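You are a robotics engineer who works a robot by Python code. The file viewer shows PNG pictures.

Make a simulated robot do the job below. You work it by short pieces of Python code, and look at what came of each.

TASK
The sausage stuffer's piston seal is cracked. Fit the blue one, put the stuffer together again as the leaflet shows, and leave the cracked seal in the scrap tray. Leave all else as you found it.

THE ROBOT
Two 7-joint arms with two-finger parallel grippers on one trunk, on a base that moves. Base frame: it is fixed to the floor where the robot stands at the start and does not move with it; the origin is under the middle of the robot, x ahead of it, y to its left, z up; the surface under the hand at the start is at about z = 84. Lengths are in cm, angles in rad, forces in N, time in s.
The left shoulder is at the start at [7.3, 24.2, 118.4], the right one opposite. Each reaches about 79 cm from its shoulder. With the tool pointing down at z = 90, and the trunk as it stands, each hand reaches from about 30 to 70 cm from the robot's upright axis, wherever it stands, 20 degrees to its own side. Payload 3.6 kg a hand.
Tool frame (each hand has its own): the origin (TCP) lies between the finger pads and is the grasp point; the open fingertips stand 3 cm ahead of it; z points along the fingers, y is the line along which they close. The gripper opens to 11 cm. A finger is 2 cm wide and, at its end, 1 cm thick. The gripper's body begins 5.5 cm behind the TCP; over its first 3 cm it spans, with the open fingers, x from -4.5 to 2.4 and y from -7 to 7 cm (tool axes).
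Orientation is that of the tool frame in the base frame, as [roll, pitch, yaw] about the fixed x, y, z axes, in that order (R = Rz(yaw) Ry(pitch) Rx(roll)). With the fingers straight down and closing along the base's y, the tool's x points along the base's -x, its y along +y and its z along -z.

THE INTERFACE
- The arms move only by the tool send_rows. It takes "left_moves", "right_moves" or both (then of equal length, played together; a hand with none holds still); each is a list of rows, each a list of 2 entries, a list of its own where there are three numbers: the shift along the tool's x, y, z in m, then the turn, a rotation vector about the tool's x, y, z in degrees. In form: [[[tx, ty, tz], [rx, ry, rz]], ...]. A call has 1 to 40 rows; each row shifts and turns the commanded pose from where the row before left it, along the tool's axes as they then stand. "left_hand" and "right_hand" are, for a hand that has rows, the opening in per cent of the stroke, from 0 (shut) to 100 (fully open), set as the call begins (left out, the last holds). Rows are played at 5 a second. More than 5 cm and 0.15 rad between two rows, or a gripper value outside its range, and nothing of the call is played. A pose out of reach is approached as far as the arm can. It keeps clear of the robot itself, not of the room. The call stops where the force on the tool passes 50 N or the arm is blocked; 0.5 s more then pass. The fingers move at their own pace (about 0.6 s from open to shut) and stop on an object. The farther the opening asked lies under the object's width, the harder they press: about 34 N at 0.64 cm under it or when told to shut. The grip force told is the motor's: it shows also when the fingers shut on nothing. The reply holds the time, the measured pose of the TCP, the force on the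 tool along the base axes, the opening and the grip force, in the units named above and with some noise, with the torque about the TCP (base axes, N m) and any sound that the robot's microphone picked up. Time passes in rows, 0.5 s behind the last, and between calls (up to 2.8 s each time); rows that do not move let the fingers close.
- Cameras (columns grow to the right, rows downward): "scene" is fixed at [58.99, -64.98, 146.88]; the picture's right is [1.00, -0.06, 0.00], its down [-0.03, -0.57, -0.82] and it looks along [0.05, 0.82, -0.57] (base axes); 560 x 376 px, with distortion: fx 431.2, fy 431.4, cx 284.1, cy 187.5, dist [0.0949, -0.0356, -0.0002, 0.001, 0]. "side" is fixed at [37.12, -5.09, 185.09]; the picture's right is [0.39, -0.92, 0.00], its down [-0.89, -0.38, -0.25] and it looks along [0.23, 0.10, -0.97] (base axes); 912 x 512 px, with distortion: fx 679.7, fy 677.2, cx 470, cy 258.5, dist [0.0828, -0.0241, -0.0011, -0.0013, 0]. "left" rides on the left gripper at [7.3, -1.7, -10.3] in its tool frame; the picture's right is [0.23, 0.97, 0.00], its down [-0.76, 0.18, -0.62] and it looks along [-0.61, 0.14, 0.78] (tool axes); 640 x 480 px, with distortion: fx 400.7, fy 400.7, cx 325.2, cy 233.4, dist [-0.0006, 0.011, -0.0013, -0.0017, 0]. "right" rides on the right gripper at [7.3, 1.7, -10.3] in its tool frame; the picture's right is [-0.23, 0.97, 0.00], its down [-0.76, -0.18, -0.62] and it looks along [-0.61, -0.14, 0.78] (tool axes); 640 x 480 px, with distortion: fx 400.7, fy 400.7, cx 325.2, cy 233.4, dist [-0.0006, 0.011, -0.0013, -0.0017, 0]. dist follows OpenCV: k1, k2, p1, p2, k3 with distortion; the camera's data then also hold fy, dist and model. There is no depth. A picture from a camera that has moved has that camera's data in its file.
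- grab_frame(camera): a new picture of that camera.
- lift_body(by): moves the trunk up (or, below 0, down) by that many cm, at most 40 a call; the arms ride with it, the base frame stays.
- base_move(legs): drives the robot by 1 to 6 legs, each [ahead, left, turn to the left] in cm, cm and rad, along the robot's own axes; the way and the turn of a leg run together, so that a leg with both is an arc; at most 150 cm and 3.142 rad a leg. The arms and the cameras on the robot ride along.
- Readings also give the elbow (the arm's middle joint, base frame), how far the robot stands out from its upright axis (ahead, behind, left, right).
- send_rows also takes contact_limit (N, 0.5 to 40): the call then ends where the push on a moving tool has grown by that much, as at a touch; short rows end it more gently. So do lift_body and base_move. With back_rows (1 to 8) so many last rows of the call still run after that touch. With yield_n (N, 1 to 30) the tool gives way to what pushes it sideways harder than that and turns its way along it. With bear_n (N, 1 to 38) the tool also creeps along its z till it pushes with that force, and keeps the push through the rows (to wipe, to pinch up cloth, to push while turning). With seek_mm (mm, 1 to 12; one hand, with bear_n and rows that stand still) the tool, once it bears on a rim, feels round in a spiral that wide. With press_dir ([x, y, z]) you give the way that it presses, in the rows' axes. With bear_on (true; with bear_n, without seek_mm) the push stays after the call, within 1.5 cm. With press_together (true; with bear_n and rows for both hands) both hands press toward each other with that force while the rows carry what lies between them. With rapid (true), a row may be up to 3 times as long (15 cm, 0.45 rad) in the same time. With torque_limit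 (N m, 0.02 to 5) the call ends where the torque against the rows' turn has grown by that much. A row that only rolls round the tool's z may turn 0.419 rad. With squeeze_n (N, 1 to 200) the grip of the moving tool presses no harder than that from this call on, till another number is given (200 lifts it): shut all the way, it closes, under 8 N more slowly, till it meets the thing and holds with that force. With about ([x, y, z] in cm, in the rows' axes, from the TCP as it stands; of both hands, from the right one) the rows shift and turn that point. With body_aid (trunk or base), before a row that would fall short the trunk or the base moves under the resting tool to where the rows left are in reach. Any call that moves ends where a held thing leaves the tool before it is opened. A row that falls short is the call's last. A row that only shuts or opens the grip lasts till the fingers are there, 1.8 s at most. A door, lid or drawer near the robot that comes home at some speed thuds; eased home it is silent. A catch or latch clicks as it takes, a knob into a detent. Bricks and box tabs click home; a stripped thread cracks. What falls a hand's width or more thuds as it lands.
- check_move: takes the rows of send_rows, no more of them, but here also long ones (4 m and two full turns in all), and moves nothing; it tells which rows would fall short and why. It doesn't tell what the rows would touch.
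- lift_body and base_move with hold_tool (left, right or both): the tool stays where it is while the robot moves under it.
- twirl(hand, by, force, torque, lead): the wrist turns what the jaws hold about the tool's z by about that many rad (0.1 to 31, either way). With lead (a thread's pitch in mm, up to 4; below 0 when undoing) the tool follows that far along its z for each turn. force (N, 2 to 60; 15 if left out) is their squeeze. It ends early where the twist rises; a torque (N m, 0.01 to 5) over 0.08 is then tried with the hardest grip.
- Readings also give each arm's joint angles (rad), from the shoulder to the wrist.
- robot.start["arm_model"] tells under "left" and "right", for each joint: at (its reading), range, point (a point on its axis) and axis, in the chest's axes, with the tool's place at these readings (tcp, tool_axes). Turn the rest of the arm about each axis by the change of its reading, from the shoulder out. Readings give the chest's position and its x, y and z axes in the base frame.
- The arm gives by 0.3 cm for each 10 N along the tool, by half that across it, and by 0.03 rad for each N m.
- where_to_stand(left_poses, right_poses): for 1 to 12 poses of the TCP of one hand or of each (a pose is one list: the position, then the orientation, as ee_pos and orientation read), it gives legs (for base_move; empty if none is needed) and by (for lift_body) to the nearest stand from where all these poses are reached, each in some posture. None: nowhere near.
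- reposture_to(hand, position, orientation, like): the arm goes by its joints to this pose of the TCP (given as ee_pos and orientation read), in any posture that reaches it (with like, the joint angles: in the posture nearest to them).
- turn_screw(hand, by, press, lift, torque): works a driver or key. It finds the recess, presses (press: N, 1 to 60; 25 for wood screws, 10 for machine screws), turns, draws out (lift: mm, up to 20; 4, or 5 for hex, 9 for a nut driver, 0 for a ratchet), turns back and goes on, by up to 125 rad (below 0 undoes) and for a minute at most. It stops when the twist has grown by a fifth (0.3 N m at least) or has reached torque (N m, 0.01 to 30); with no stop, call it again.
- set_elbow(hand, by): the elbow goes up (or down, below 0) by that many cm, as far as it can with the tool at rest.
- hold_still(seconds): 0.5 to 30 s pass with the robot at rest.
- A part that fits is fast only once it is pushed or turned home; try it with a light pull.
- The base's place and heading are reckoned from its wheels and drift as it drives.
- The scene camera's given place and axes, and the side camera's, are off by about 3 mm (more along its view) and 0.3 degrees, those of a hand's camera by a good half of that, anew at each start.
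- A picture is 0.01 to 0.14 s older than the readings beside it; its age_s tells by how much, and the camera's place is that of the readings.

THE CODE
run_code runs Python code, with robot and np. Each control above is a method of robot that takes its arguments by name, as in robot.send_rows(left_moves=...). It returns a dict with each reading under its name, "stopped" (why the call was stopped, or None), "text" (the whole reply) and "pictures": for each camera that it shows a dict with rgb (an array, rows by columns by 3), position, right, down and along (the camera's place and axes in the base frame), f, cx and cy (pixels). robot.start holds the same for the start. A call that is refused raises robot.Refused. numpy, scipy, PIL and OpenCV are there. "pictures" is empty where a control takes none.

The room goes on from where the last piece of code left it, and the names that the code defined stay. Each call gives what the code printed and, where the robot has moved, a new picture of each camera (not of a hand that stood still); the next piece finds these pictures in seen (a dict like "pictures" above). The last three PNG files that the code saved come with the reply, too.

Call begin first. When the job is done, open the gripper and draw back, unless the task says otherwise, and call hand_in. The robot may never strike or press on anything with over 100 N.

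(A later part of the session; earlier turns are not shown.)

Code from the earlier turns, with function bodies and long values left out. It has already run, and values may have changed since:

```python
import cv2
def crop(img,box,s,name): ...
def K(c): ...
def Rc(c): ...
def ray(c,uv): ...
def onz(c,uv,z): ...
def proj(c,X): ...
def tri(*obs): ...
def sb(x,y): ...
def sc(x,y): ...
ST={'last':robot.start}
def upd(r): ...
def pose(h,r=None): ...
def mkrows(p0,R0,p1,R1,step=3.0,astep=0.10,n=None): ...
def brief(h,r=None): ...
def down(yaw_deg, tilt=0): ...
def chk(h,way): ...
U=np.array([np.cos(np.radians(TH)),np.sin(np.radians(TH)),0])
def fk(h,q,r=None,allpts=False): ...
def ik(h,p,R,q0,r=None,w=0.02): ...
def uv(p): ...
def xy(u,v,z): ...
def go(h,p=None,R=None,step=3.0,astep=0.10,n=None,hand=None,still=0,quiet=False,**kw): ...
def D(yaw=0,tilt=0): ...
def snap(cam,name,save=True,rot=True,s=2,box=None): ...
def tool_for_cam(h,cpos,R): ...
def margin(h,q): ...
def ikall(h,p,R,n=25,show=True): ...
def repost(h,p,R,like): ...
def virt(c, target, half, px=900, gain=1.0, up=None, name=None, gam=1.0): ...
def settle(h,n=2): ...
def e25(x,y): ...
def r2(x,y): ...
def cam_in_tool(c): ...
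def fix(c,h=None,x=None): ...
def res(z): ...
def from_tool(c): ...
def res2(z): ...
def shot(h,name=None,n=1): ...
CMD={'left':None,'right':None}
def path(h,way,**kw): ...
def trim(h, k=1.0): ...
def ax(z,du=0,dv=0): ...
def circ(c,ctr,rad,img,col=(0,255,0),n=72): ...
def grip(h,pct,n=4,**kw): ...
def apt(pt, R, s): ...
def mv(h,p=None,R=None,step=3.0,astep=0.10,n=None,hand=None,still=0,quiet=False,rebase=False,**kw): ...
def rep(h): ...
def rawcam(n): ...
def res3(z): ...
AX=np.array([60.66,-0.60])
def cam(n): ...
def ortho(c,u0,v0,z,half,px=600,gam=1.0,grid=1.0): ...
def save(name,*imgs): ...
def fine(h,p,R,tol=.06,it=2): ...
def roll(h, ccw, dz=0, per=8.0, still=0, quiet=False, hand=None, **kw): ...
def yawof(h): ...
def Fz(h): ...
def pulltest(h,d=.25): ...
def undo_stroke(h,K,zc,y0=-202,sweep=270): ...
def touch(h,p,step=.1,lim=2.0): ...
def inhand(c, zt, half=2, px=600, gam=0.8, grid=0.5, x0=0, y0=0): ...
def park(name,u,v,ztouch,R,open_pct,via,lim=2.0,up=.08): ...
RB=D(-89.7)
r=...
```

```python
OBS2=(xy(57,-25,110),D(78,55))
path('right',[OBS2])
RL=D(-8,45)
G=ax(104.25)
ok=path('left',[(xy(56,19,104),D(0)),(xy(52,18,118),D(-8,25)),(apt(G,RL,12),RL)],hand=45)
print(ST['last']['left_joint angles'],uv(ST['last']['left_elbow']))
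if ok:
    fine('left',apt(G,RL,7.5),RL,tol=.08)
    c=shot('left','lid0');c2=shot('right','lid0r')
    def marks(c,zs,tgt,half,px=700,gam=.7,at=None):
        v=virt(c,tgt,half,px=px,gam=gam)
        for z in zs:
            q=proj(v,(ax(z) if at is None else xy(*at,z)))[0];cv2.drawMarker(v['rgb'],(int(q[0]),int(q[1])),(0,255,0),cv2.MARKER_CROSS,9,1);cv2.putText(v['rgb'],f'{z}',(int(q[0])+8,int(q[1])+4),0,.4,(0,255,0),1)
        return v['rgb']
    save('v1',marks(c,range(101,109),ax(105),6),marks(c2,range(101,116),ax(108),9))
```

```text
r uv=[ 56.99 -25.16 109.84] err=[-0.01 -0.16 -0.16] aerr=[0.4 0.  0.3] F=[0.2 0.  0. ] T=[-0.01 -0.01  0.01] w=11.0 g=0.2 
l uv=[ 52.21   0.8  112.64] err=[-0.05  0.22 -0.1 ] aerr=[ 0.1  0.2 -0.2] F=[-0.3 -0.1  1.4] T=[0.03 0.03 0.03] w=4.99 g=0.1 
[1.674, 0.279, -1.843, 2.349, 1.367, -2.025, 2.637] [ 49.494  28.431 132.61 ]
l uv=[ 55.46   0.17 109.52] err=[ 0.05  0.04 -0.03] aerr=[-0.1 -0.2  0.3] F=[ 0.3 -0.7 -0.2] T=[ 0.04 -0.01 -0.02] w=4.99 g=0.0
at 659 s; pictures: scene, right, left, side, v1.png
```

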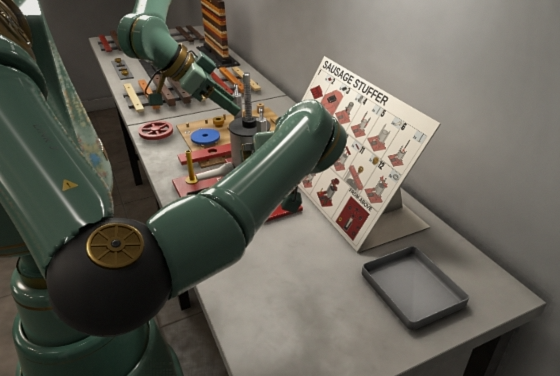

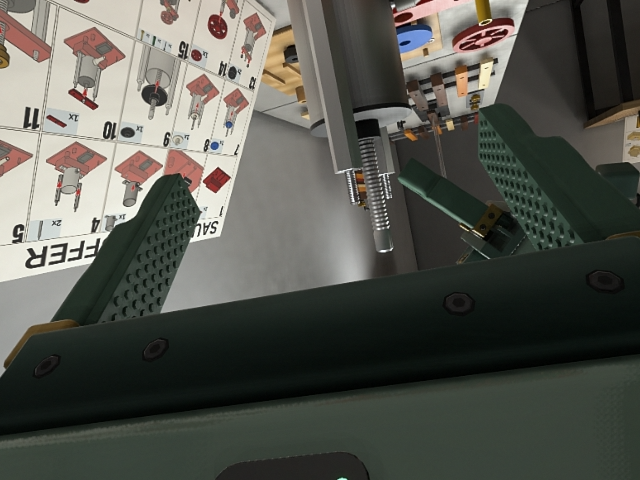

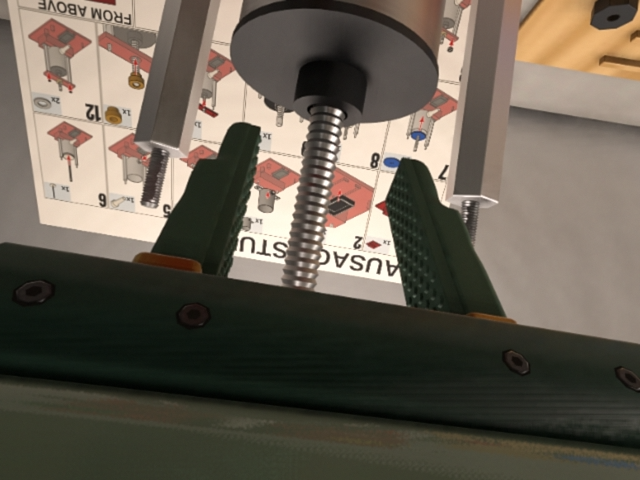

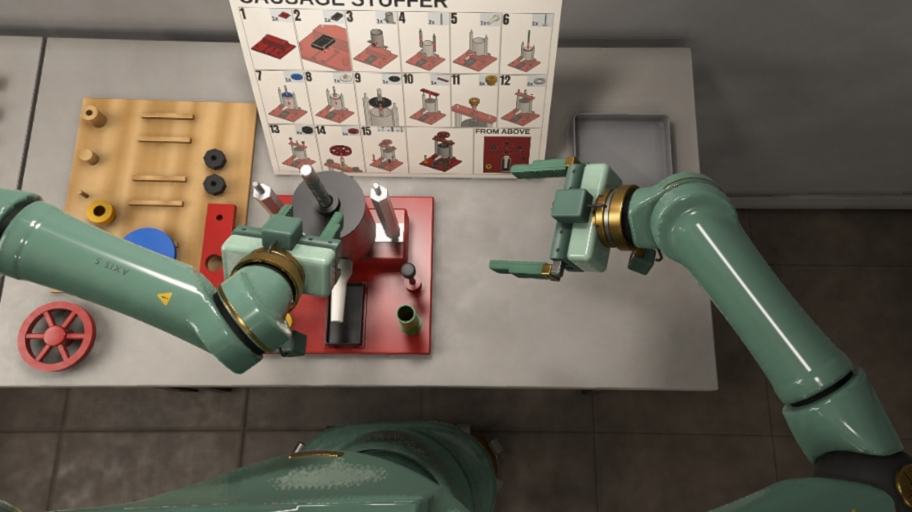

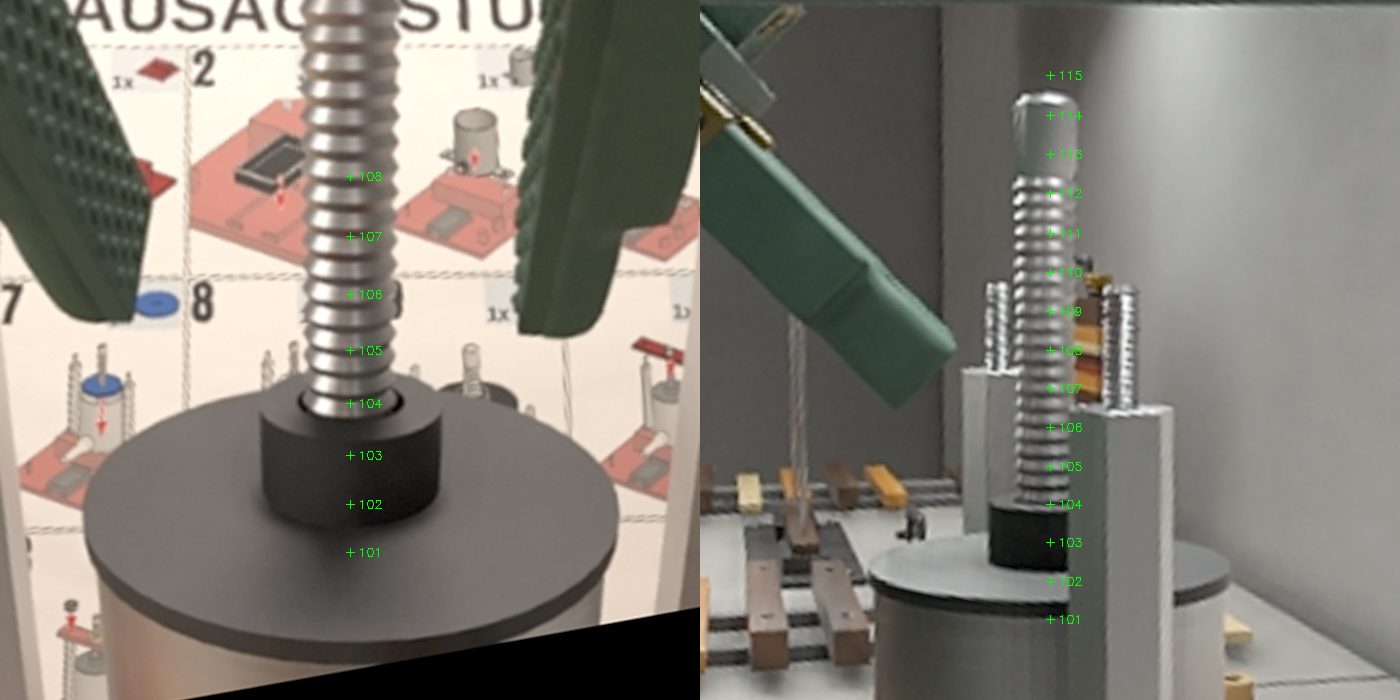

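```python
G=ax(104.05)
def canpath(h,way):
    st=CMD[h] or pose(h);way=[(np.array(p,float),R) for p,R in way]
    c=robot.check_move(**{h+'_moves':sum([mkrows(*a,*b,n=1) for a,b in zip([st]+way,way)],[])});ok='every row' in c['text']
    if not ok: print(c['text'][:330])
    return ok
RP=D(-45,45)
print(canpath('left',[(apt(G,RL,2),RL),(apt(G+[0,0,15],RL,2),RL),(apt(xy(66,22,119),RP,2),RP),(apt(xy(68.4,28.5,100),RP,2),RP),(apt(xy(68.4,28.5,87),RP,2),RP)]))
r=mv('left',apt(G,RL,3.2),step=.7,contact_limit=3)
if not r['stopped']:
    fine('left',apt(G,RL,3.2),RL,tol=.07)
    r=mv('left',apt(G,RL,2),step=.3,contact_limit=3)
    c2=shot('right');a=marks(c2,range(101,116),ax(108),9)
    grip('left',0,n=6,squeeze_n=25);c=shot('left','lidg');print(uv(c['tool'][0]+RL.apply([0,0,2])))
    r=mv('left',CMD['left'][0]+[0,0,1.2],step=.12,contact_limit=10,still=2)
    c2=shot('right');save('v1',a,marks(c2,range(101,116),ax(108),9))
```

```text
True
l uv=[ 58.35  -0.35 106.22] err=[-0.07 -0.07 -0.09] aerr=[-0.1 -0.2  0.3] F=[ 0.7  0.3 -0.9] T=[ 0.02 -0.01  0.  ] w=4.99 g=0.0 
l uv=[ 58.48  -0.25 106.36] err=[0.06 0.04 0.05] aerr=[ 0.1  0.3 -0.3] F=[0.3 0.1 0.6] T=[ 0.02 -0.02  0.02] w=4.99 g=0.0 
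l uv=[ 59.41  -0.37 105.53] err=[0.15 0.04 0.07] aerr=[-0.1 -0.1 -0.3] F=[0.1 0.6 0.3] T=[ 0.03 -0.05 -0.02] w=4.99 g=0.1 
l uv=[ 59.4   -0.34 105.54] err=[0.14 0.06 0.08] aerr=[-0.1 -0.  -0.2] F=[-0.3  0.3  0.9] T=[-0.02 -0.   -0.01] w=3.06 g=22.1 
[ 60.697  -0.545 104.065]
l uv=[ 59.28  -0.4  106.77] err=[0.02 0.01 0.11] aerr=[-0.1 -0.  -0.2] F=[-0.1  0.7  0.5] T=[-0.    0.02  0.02] w=3.06 g=22.7
at 672 s; pictures: scene, left, side, v1.png
```

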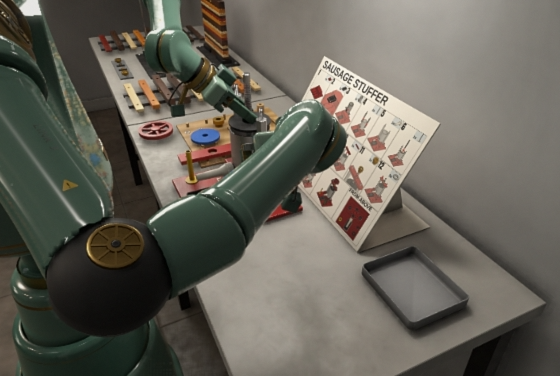

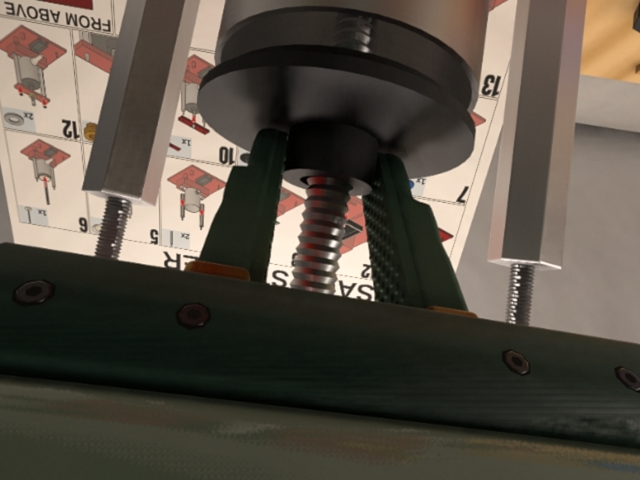

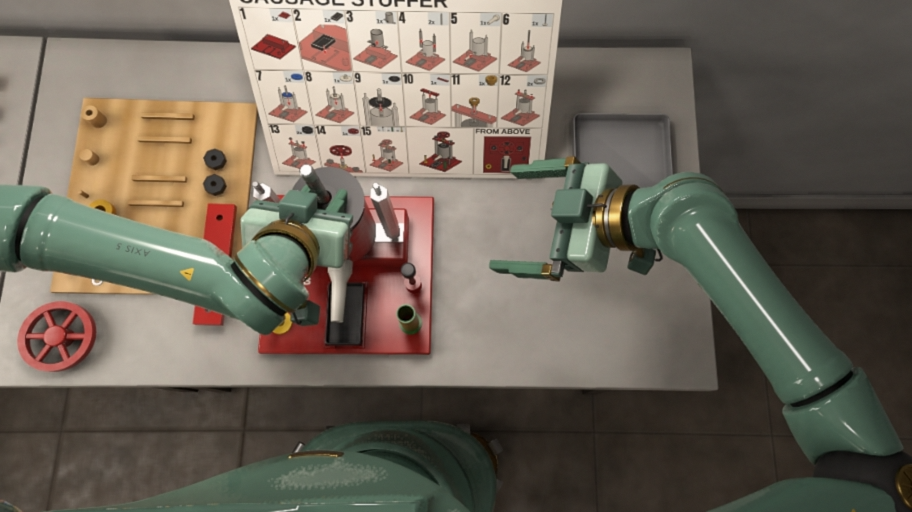

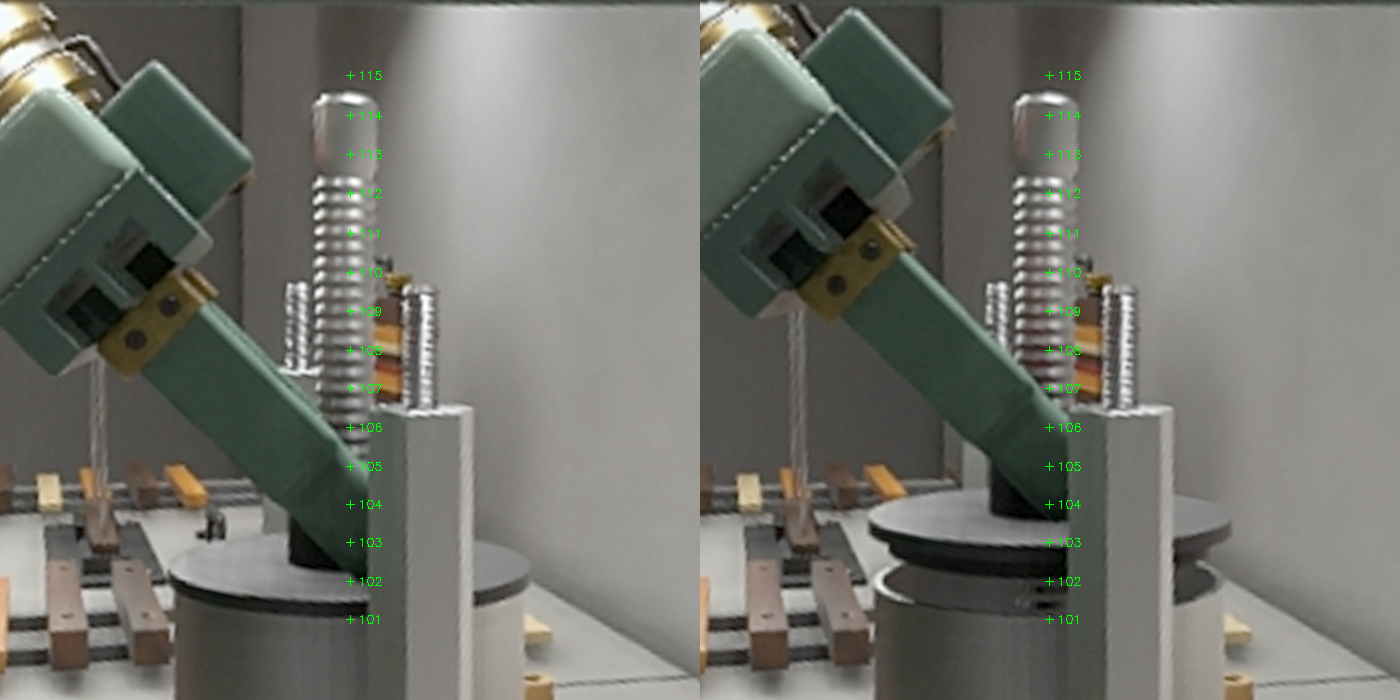

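```python
r=mv('left',apt(ax(118.5),RL,2),step=.5,contact_limit=5)
if not r['stopped']:
    c2=shot('right');save('v1',marks(c2,range(101,116),ax(110),10));shot('left','lidh')
    pp=uv(apt(xy(68.4,28.8,88.15),RP,2))
    ok=park('lid',pp[0],pp[1],pp[2],RP,42,[(apt(xy(64,22,119),RP,2),RP)],up=.03)
```

```text
l uv=[ 59.37  -0.46 120.04] err=[ 0.11 -0.06  0.13] aerr=[-0.1 -0.  -0.2] F=[-0.1  0.3 -0.9] T=[-0.04 -0.01  0.  ] w=3.06 g=22.3 
l uv=[67.54 29.55 92.3 ] err=[ 0.14 -0.25  0.24] aerr=[0.  0.1 0.2] F=[ 0.1  0.1 -1.6] T=[-0.01 -0.01  0.03] w=3.06 g=23.1 
l uv=[67.45 29.7  90.57] err=[ 0.05 -0.1   0.01] aerr=[-0.   0.2  0. ] F=[ 0.4  0.4 -1.2] T=[-0.    0.04  0.02] w=3.06 g=22.4 
l uv=[67.54 29.91 89.46] err=[0.14 0.11 0.  ] aerr=[-0.   0.2  0. ] F=[ 0.  -0.7  0.3] T=[0.01 0.04 0.01] w=3.06 g=23.4 TOUCH 
lid [67.516 29.841 89.402]
l uv=[67.55 29.91 89.47] err=[ 0.15  0.11 -0.02] aerr=[0.  0.1 0.1] F=[-0.6  0.4 -0.7] T=[ 0.02  0.01 -0.01] w=3.06 g=22.9 
l uv=[67.4  29.78 92.93] err=[ 0.   -0.02 -0.06] aerr=[0.  0.1 0.1] F=[ 0.7  0.1 -0.3] T=[-0.01  0.02  0.  ] w=4.57 g=0.1
at 697 s; pictures: scene, left, side, v1.png
```

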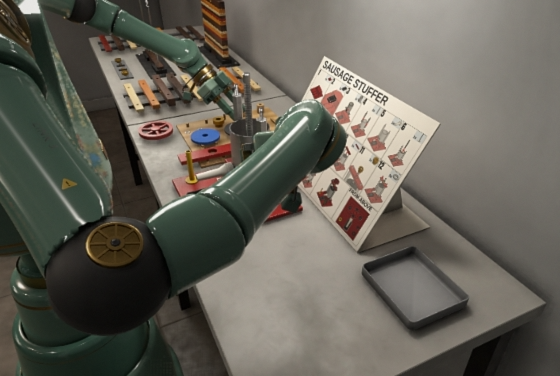

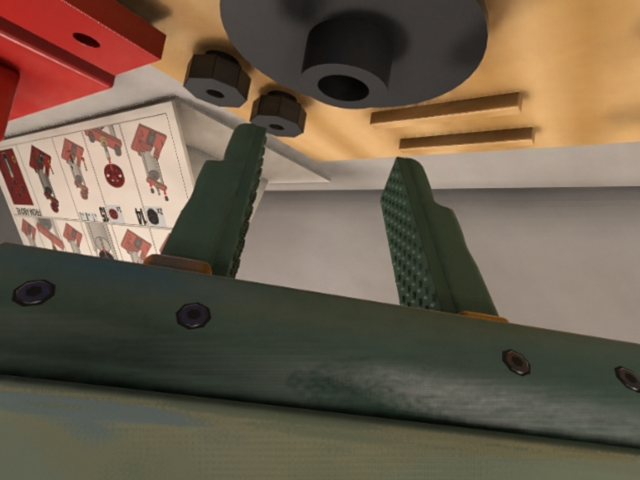

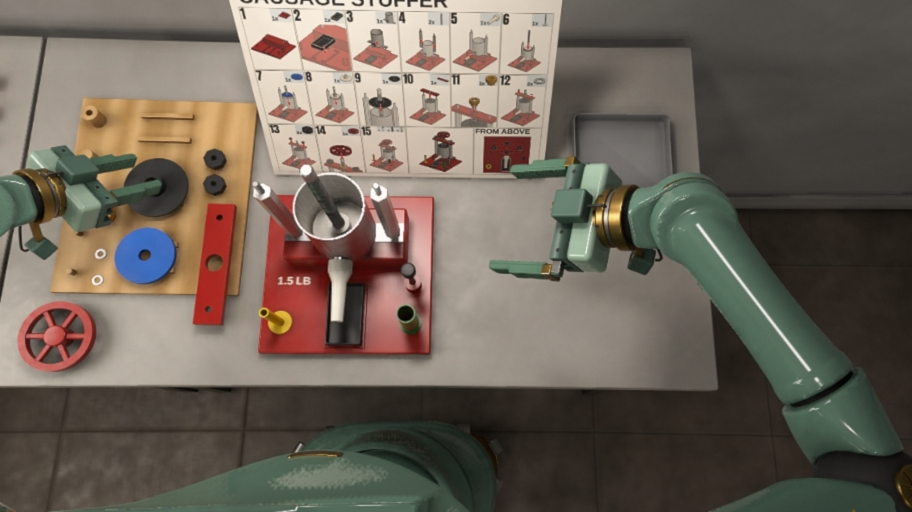

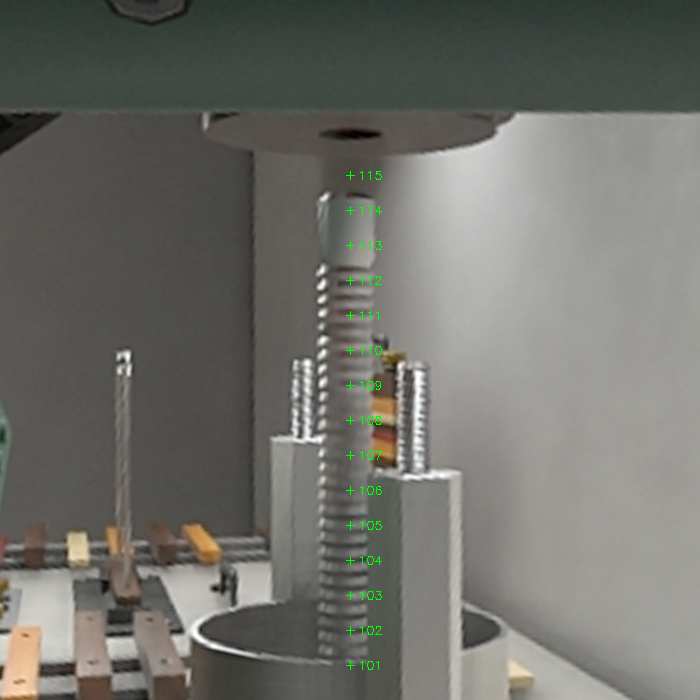

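```python
ok=path('left',[(xy(64,28,104),D(-30,30)),(xy(60,20,121),D(-10,5)),(ax(121,3.5,0.5),D(0))],hand=60)
c=shot('left','in0');virt(c,ax(97),7,up=U,name='v1',px=800,gam=.7)
ok=path('left',[(ax(120),D(0))],hand=30);c=shot('left','in1')
save('v2',ortho(c,*AX,114.5,2,500,grid=.5),ortho(c,*AX,102.1,5,500))
```

```text
l uv=[ 64.18  -0.1  120.74] err=[ 0.02 -0.   -0.26] aerr=[ 0.4 -0.  -0. ] F=[-0.3 -0.1 -0.5] T=[-0.03  0.04  0.02] w=6.58 g=0.0 
l uv=[ 60.63  -0.67 119.84] err=[-0.03 -0.07 -0.16] aerr=[-0.  -0.3 -0.1] F=[ 0.5  0.3 -0.2] T=[-0.02  0.01 -0.02] w=3.76 g=0.1
at 704 s; pictures: scene, left, side, v1.png, v2.png
```

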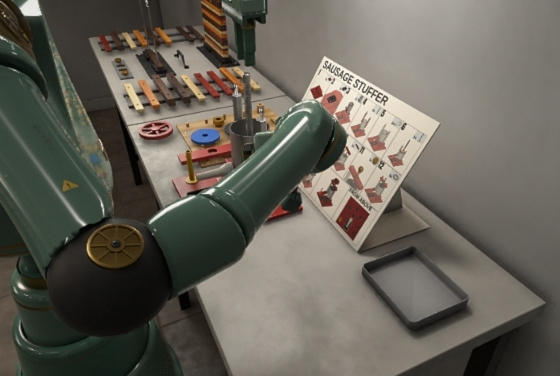

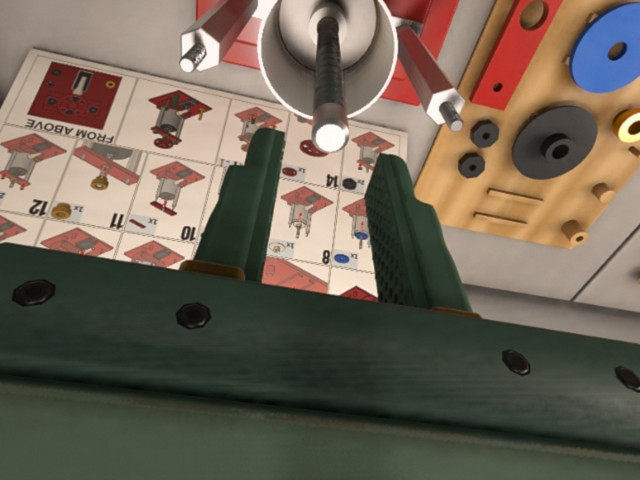

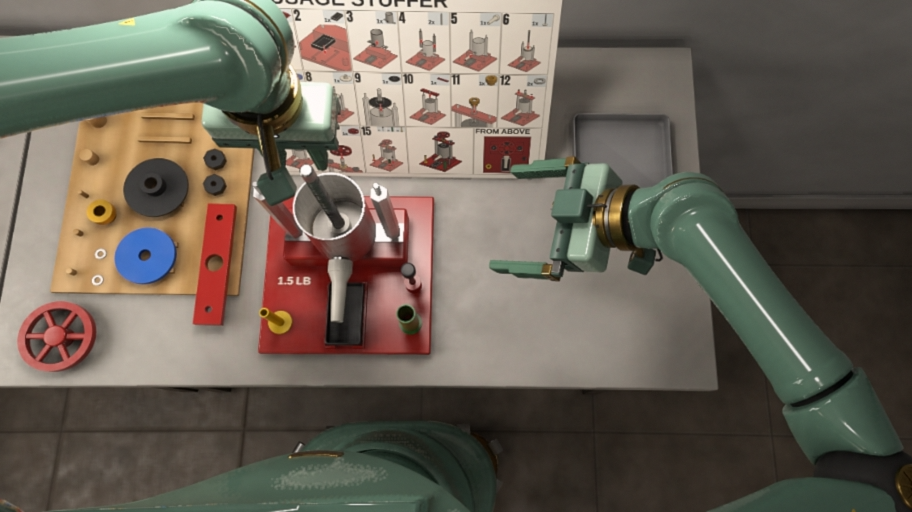

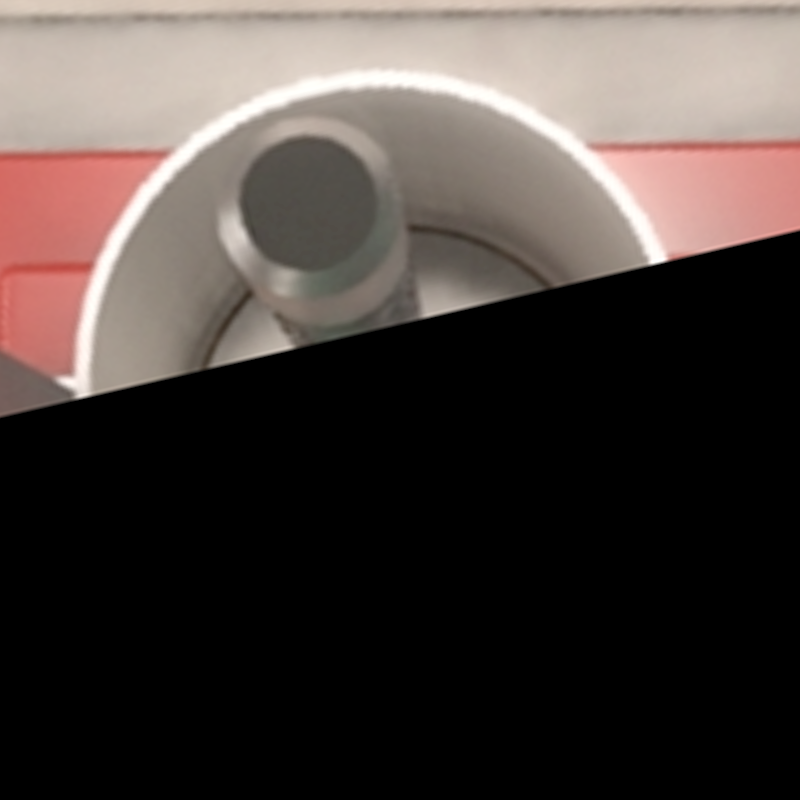

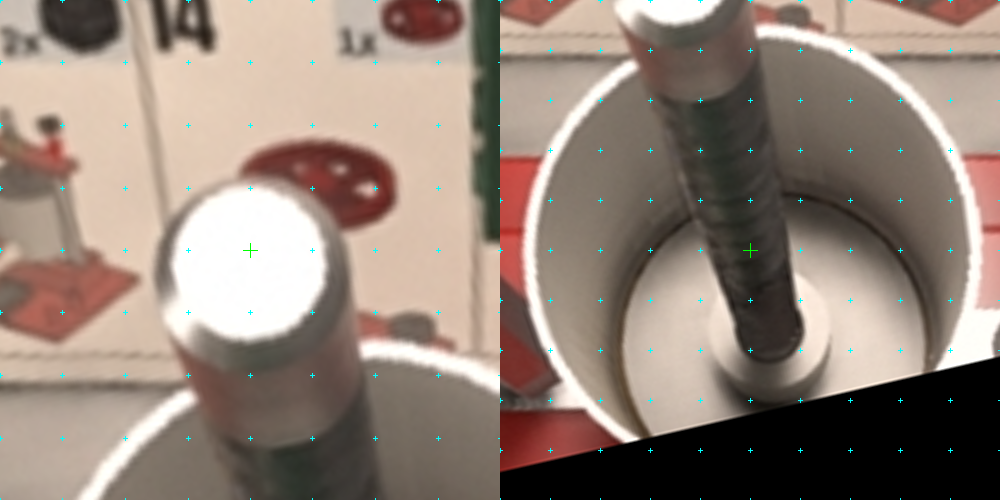

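```python
fine('left',ax(118.5,-.05,0),D(0),tol=.06)
r=mv('left',ax(113.2,-.05,0),step=1,contact_limit=3)
if not r['stopped']:
    fine('left',ax(113.2,-.05,0),D(0),tol=.06)
    grip('left',0,n=6,squeeze_n=200);c=shot('left','rodg');print(uv(c['tool'][0]),np.degrees(uv((c['tool'][1]*D(0).inv()).as_rotvec())))
    r=mv('left',CMD['left'][0]+[0,0,1.5],step=.15,contact_limit=12,still=2)
    if not r['stopped']:
        r=mv('left',CMD['left'][0]+[0,0,13.5],step=.5,contact_limit=6,still=2)
        c2=shot('right','pist_r');save('v1',marks(c2,range(101,116),ax(106),7,px=900));shot('left','rodh')
```

```text
l uv=[ 60.62  -0.61 118.44] err=[ 0.01 -0.01 -0.06] aerr=[ 0.3  0.2 -0.1] F=[-0.3  0.1  0.5] T=[-0.02 -0.01 -0.03] w=3.3 g=0.0 
l uv=[ 60.62  -0.54 113.13] err=[ 0.01  0.06 -0.07] aerr=[ 0.3  0.1 -0.1] F=[-0.3  1.  -0.4] T=[-0.02 -0.01  0.  ] w=3.3 g=0.0 
l uv=[ 60.71  -0.59 113.16] err=[ 0.1   0.01 -0.04] aerr=[-0.3  0.1 -0.1] F=[ 0.2  0.1 -0.5] T=[ 0.    0.01 -0.02] w=3.3 g=0.0 
l uv=[ 60.62  -0.5  113.14] err=[ 0.01  0.1  -0.06] aerr=[-0.  -0.2 -0.1] F=[ 0.9  0.7 -0.5] T=[-0.1   0.04 -0.02] w=1.56 g=34.2 
[ 60.546  -0.586 113.154] [-0.027 -0.141 -0.087]
l uv=[ 60.65  -0.44 114.7 ] err=[0.04 0.16 0.  ] aerr=[-0.  -0.1 -0.1] F=[ 0.3 -0.1 -6.3] T=[ 0.01 -0.03  0.01] w=1.56 g=34.6 
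l uv=[ 60.81  -0.54 128.2 ] err=[0.2  0.06 0.  ] aerr=[-0.  -0.1 -0.1] F=[ 0.3 -1.1 -5.6] T=[0.   0.   0.03] w=1.56 g=33.4
at 725 s; pictures: scene, left, side, v1.png
```

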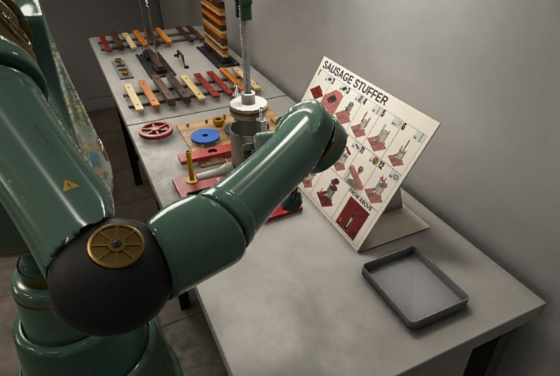

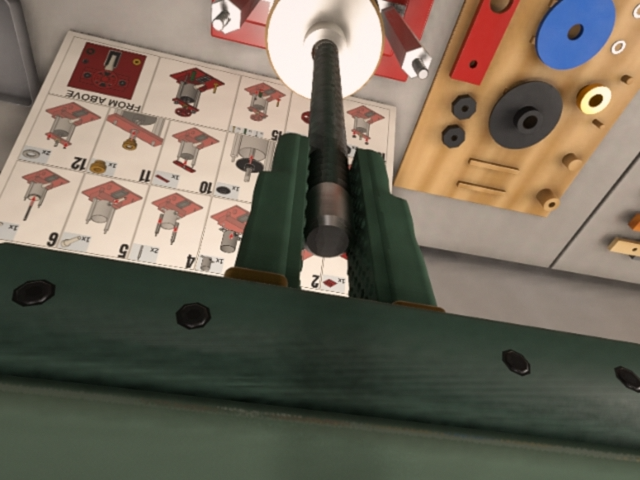

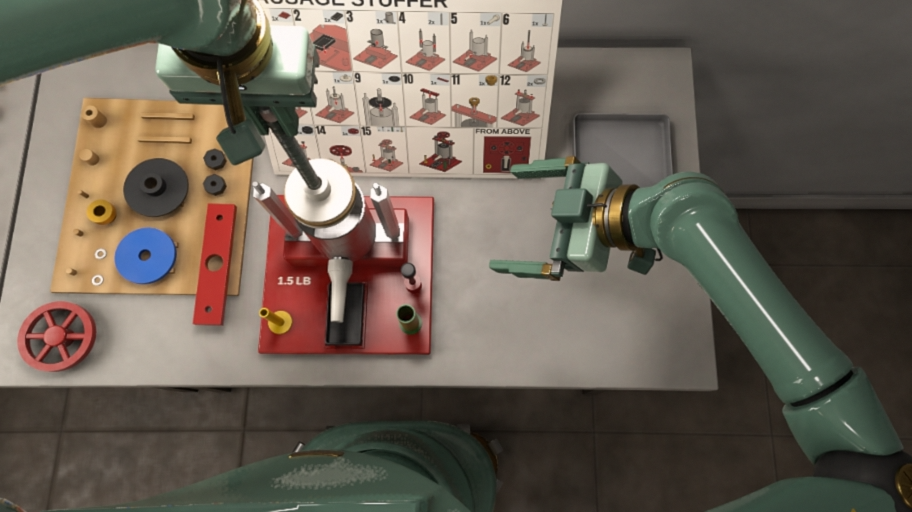

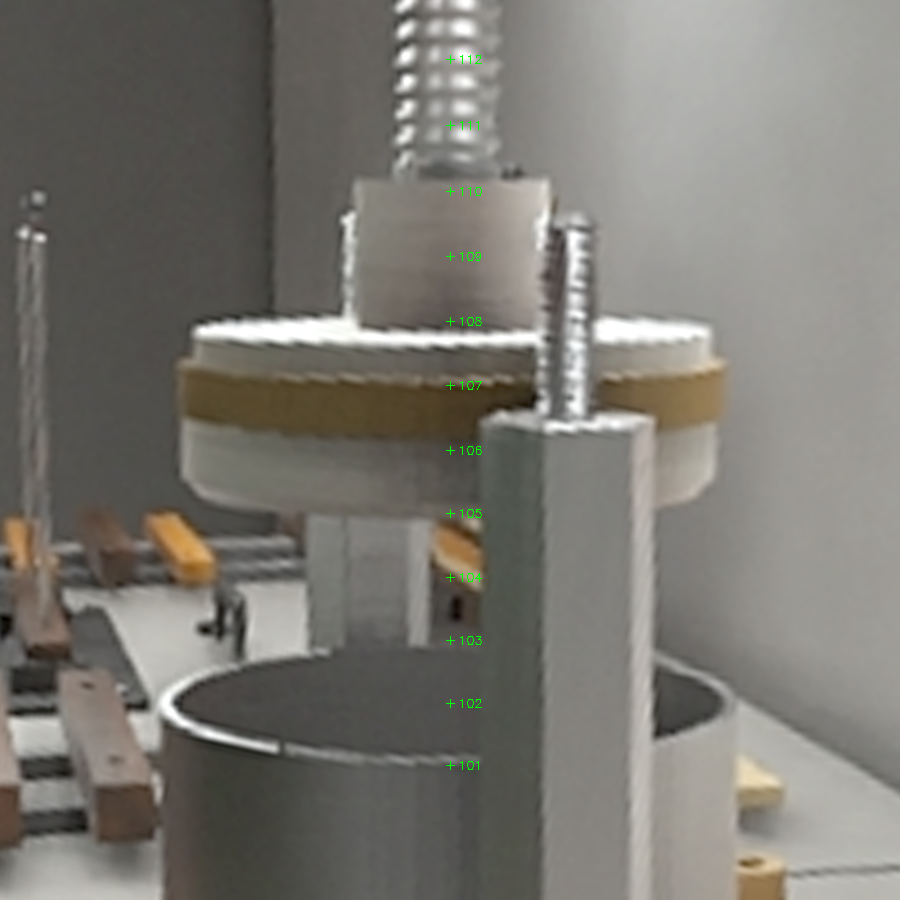

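```python
PS=np.array([45.4,27.3])
for yw in(-50,-60,-70):
    Rt=D(yw,45);print(yw,canpath('left',[(xy(*PS,125),D(0)),(xy(*PS,107),D(0)),(xy(*PS,115),D(0)),(apt(xy(*PS,112),Rt,6),Rt),(apt(xy(*PS,86.5),Rt,2),Rt),(apt(xy(*PS,111.5),Rt,2),Rt)]))
ok=path('left',[(ax(134),D(0)),(xy(50,20,134),D(0)),(xy(*PS,128),D(0)),(xy(*PS,112),D(0))],step=2)
if ok:
    fine('left',xy(*PS,108),D(0),tol=.08)
    r=touch('left',xy(*PS,106),step=.08,lim=4)
    c=shot('left','pist_down');print(uv(c['tool'][0]));rep('left')
```

```text
left hand would fall short: row 4, 5 (row 4: joint 4 at its end (1 is at the shoulder); short by 3.3 cm and 0.838 rad; another posture of the arm reaches the last pose; with body_aid the robot looks for a place from which the rows are in reach)
-50 False
left hand would fall short: row 4 (row 4: joint 4 at its end (1 is at the shoulder); short by 2.8 cm and 0.803 rad; another posture of the arm reaches the last pose; with body_aid the robot looks for a place from which the rows are in reach)
-60 False
-70 True
NOT IN REACH left hand would fall short: row 2 (row 2: joint 5 at its end (1 is at the shoulder); short by 1.8 cm and 0.0 rad; another posture of the arm reaches the last pose; with body_aid the robot looks for a place from which the rows are in reach)
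at 725 s; pictures: scene, side
```

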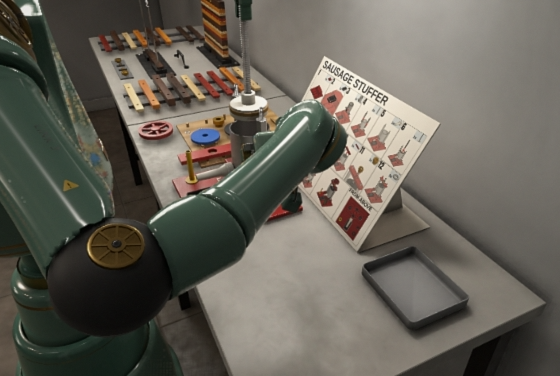

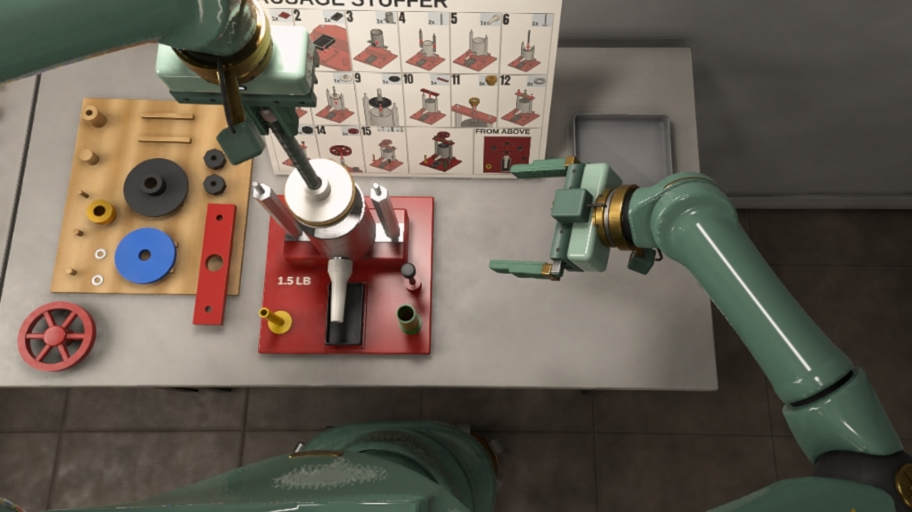

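```python
ok=path('left',[(ax(128.2,-9),D(0)),(xy(49,18,124),D(0)),(xy(*PS,120),D(0)),(xy(*PS,112),D(0))],step=2)
if ok:
    fine('left',xy(*PS,108),D(0),tol=.08)
    r=touch('left',xy(*PS,106),step=.08,lim=4)
    c=shot('left','pist_down');print(uv(c['tool'][0]));rep('left')
```

```text
l uv=[ 45.38  27.3  111.85] err=[-0.02  0.   -0.15] aerr=[-0.   0.  -0.1] F=[ 1.  -0.4 -5.5] T=[-0.03 -0.02 -0.02] w=1.56 g=33.6 
l uv=[ 45.39  27.46 108.05] err=[-0.01  0.16  0.05] aerr=[-0.  -0.1 -0.1] F=[-0.1  0.2 -5.7] T=[-0.02 -0.    0.02] w=1.56 g=34.2 
l uv=[ 45.3   27.52 106.57] err=[-0.1   0.22  0.  ] aerr=[-0.  -0.1 -0.1] F=[ 0.5  0.7 -4.1] T=[-0.01 -0.05  0.02] w=1.56 g=33.9 TOUCH 
[ 45.3    27.435 106.639]
l uv=[ 45.29  27.53 106.57] err=[-0.11  0.23  0.  ] aerr=[-0.  -0.1 -0.1] F=[-0.8 -0.3 -5. ] T=[ 0.01 -0.01 -0.01] w=1.56 g=34.6
at 738 s; pictures: scene, left, side
```

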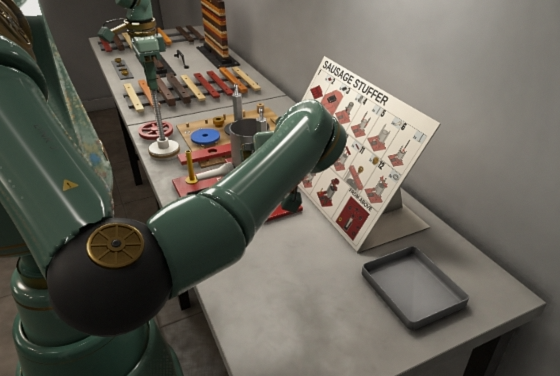

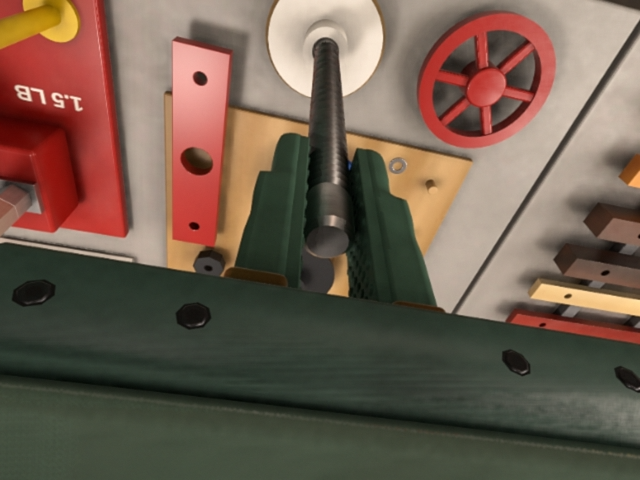

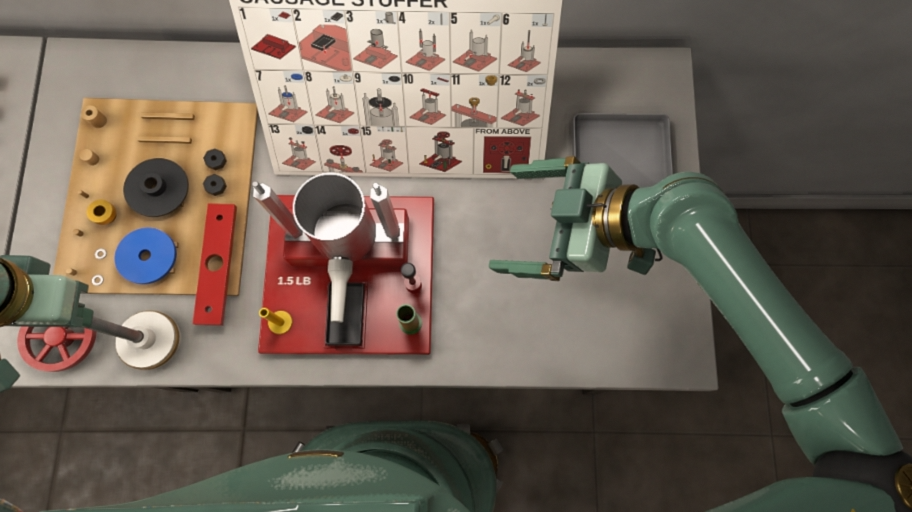

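```python
mv('left',CMD['left'][0]+[0,0,-.15],n=1,still=3)
grip('left',30,n=4)
mv('left',CMD['left'][0]+[0,0,7],step=1.5,quiet=True);c=shot('left','ps0')
RT=D(-72,45)
ok=path('left',[(xy(45,33,116),D(-72,10)),(apt(xy(*PS,104),RT,12),RT),(apt(xy(*PS,88.3),RT,9),RT)],hand=45,step=2.5)
c1=shot('left','ps1')
save('v1',ortho(c,*PS,108.0,2,600,grid=.5),marks(c1,range(84,92),xy(*PS,89),6,px=600,at=PS))
print(ST['last']['left_joint angles'],uv(ST['last']['left_elbow']))
```

```text
l uv=[ 45.27  27.48 106.61] err=[-0.13  0.18  0.19] aerr=[-0.1 -0.4 -0.1] F=[-0.7  0.1  0.6] T=[-0.05 -0.1  -0.02] w=1.56 g=34.4 
l uv=[ 45.26  27.52 106.56] err=[-0.14  0.22  0.14] aerr=[-0.1 -0.4 -0.1] F=[ 0.2 -0.2  1. ] T=[-0.01 -0.02  0.01] w=3.24 g=0.1 
l uv=[43.34 33.49 94.7 ] err=[-0.1   0.13  0.04] aerr=[ 0.2  0.1 -0.1] F=[-0.   0.2 -0.2] T=[0.   0.03 0.  ] w=4.95 g=0.0 
[1.754, 1.513, -2.578, 1.902, 2.709, -0.59, -1.745] [ 21.632  53.086 130.18 ]
at 750 s; pictures: scene, left, side, v1.png
```

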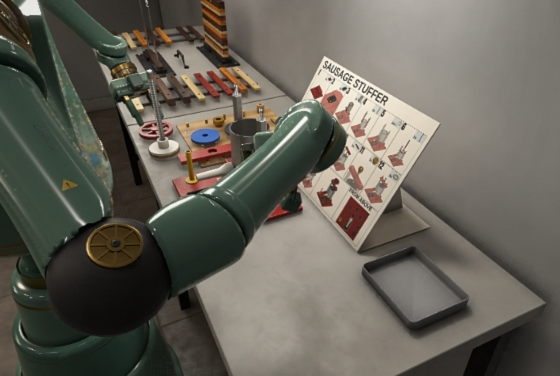

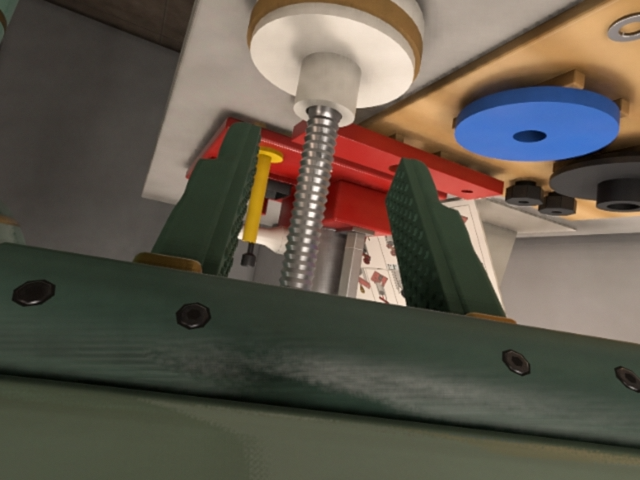

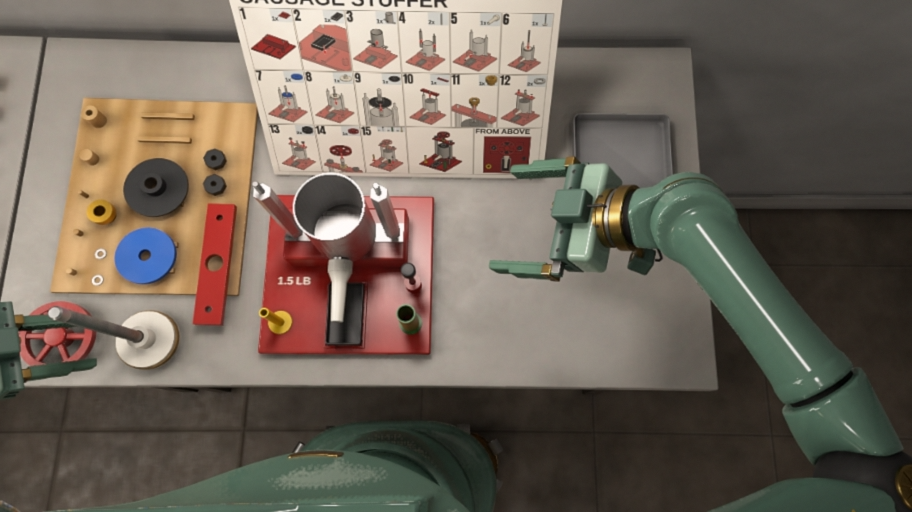

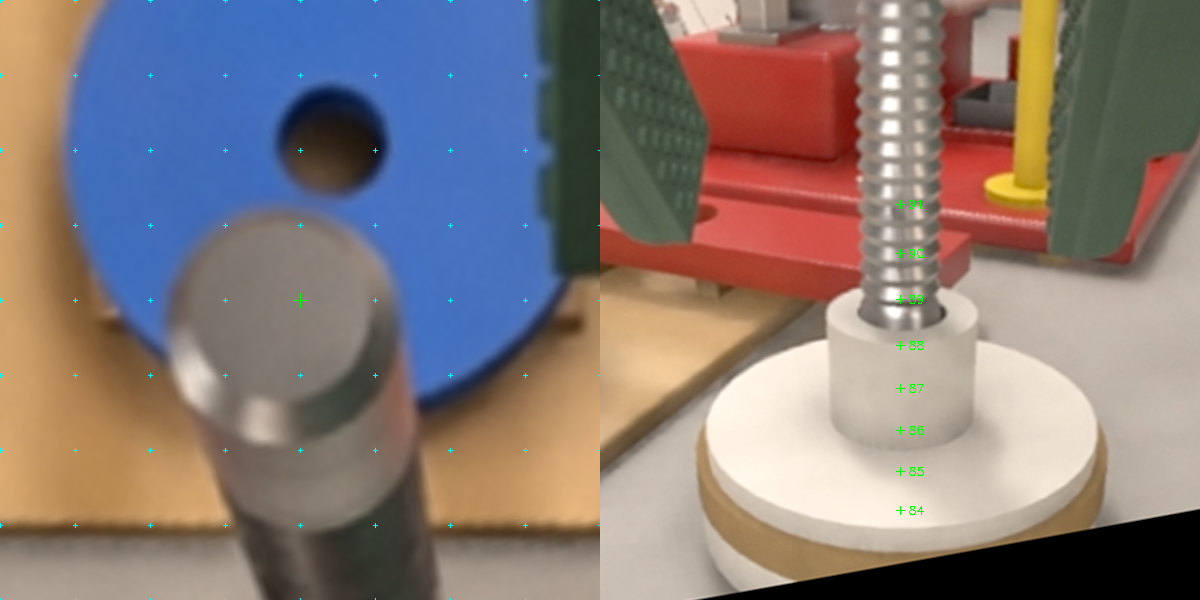

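```python
PS=np.array([45.31,27.45])
for z in(86.5,111):
    print(z);ikall('left',apt(xy(*PS,z),RT,2),RT,n=14)
r=upd(robot.set_elbow(hand='left',by=-10));print(r['left_joint angles'],uv(r['left_elbow']),r['stopped']);rep('left')
```

```text
86.5
   [-0.02  1.2  -0.68  1.77 -1.37  0.71  1.45] m 0.74 elbow [ 19.  50. 119.]
   [ 0.27  1.27 -1.06  1.77 -1.13  0.57  1.37] m 0.74 elbow [ 22.  51. 121.]
   [-0.3   0.7   0.03  1.77  1.85 -1.38 -1.02] m 0.74 elbow [ 13.  42. 109.]
   [ 1.21 -0.21  2.22  1.77 -0.14 -2.26 -2.36] m 0.2 elbow [ 47.  19. 118.]
   [ 1.33 -0.11  2.37  1.77  1.37  2.05 -0.8 ] m 0.2 elbow [ 48.  21. 121.]
   [ 1.42  1.18 -2.51  1.77 -2.81 -0.38 -2.52] m 0.06 elbow [ 31.  51. 127.]
111
   [ 0.38  1.87 -0.75  2.3  -0.92  0.73  1.63] m 0.22 elbow [ 18.  52. 140.]
   [-0.41  1.06  0.52  2.3  -1.81  1.59  1.83] m 0.22 elbow [ 14.  50. 118.]
   [-0.38  1.03  0.51  2.3   2.28 -1.64 -0.34] m 0.22 elbow [ 14.  49. 117.]
   [-0.25  2.34 -0.49  2.3  -2.54 -0.61 -2.27] m 0.22 elbow [ 27.  46. 151.]
   [ 2.21 -0.05  2.3   2.3   0.84  1.79 -0.64] m 0.22 elbow [ 46.  23. 148.]
   [ 1.19  1.76 -1.42  2.3   2.4  -0.93 -0.85] m 0.22 elbow [ 15.  53. 134.]
[-0.033, 1.52, -0.728, 1.901, 2.55, -0.658, -1.588] [ 19.785  53.313 128.47 ] None
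l uv=[43.42 33.34 94.79] err=[-0.02 -0.01  0.13] aerr=[ 0.1  0.3 -0.4] F=[0.1 0.4 0.6] T=[-0.    0.04 -0.03] w=4.95 g=0.1 ['left hand out of reach, approached as far as the arm can: row 1']
at 753 s; pictures: scene, side
```

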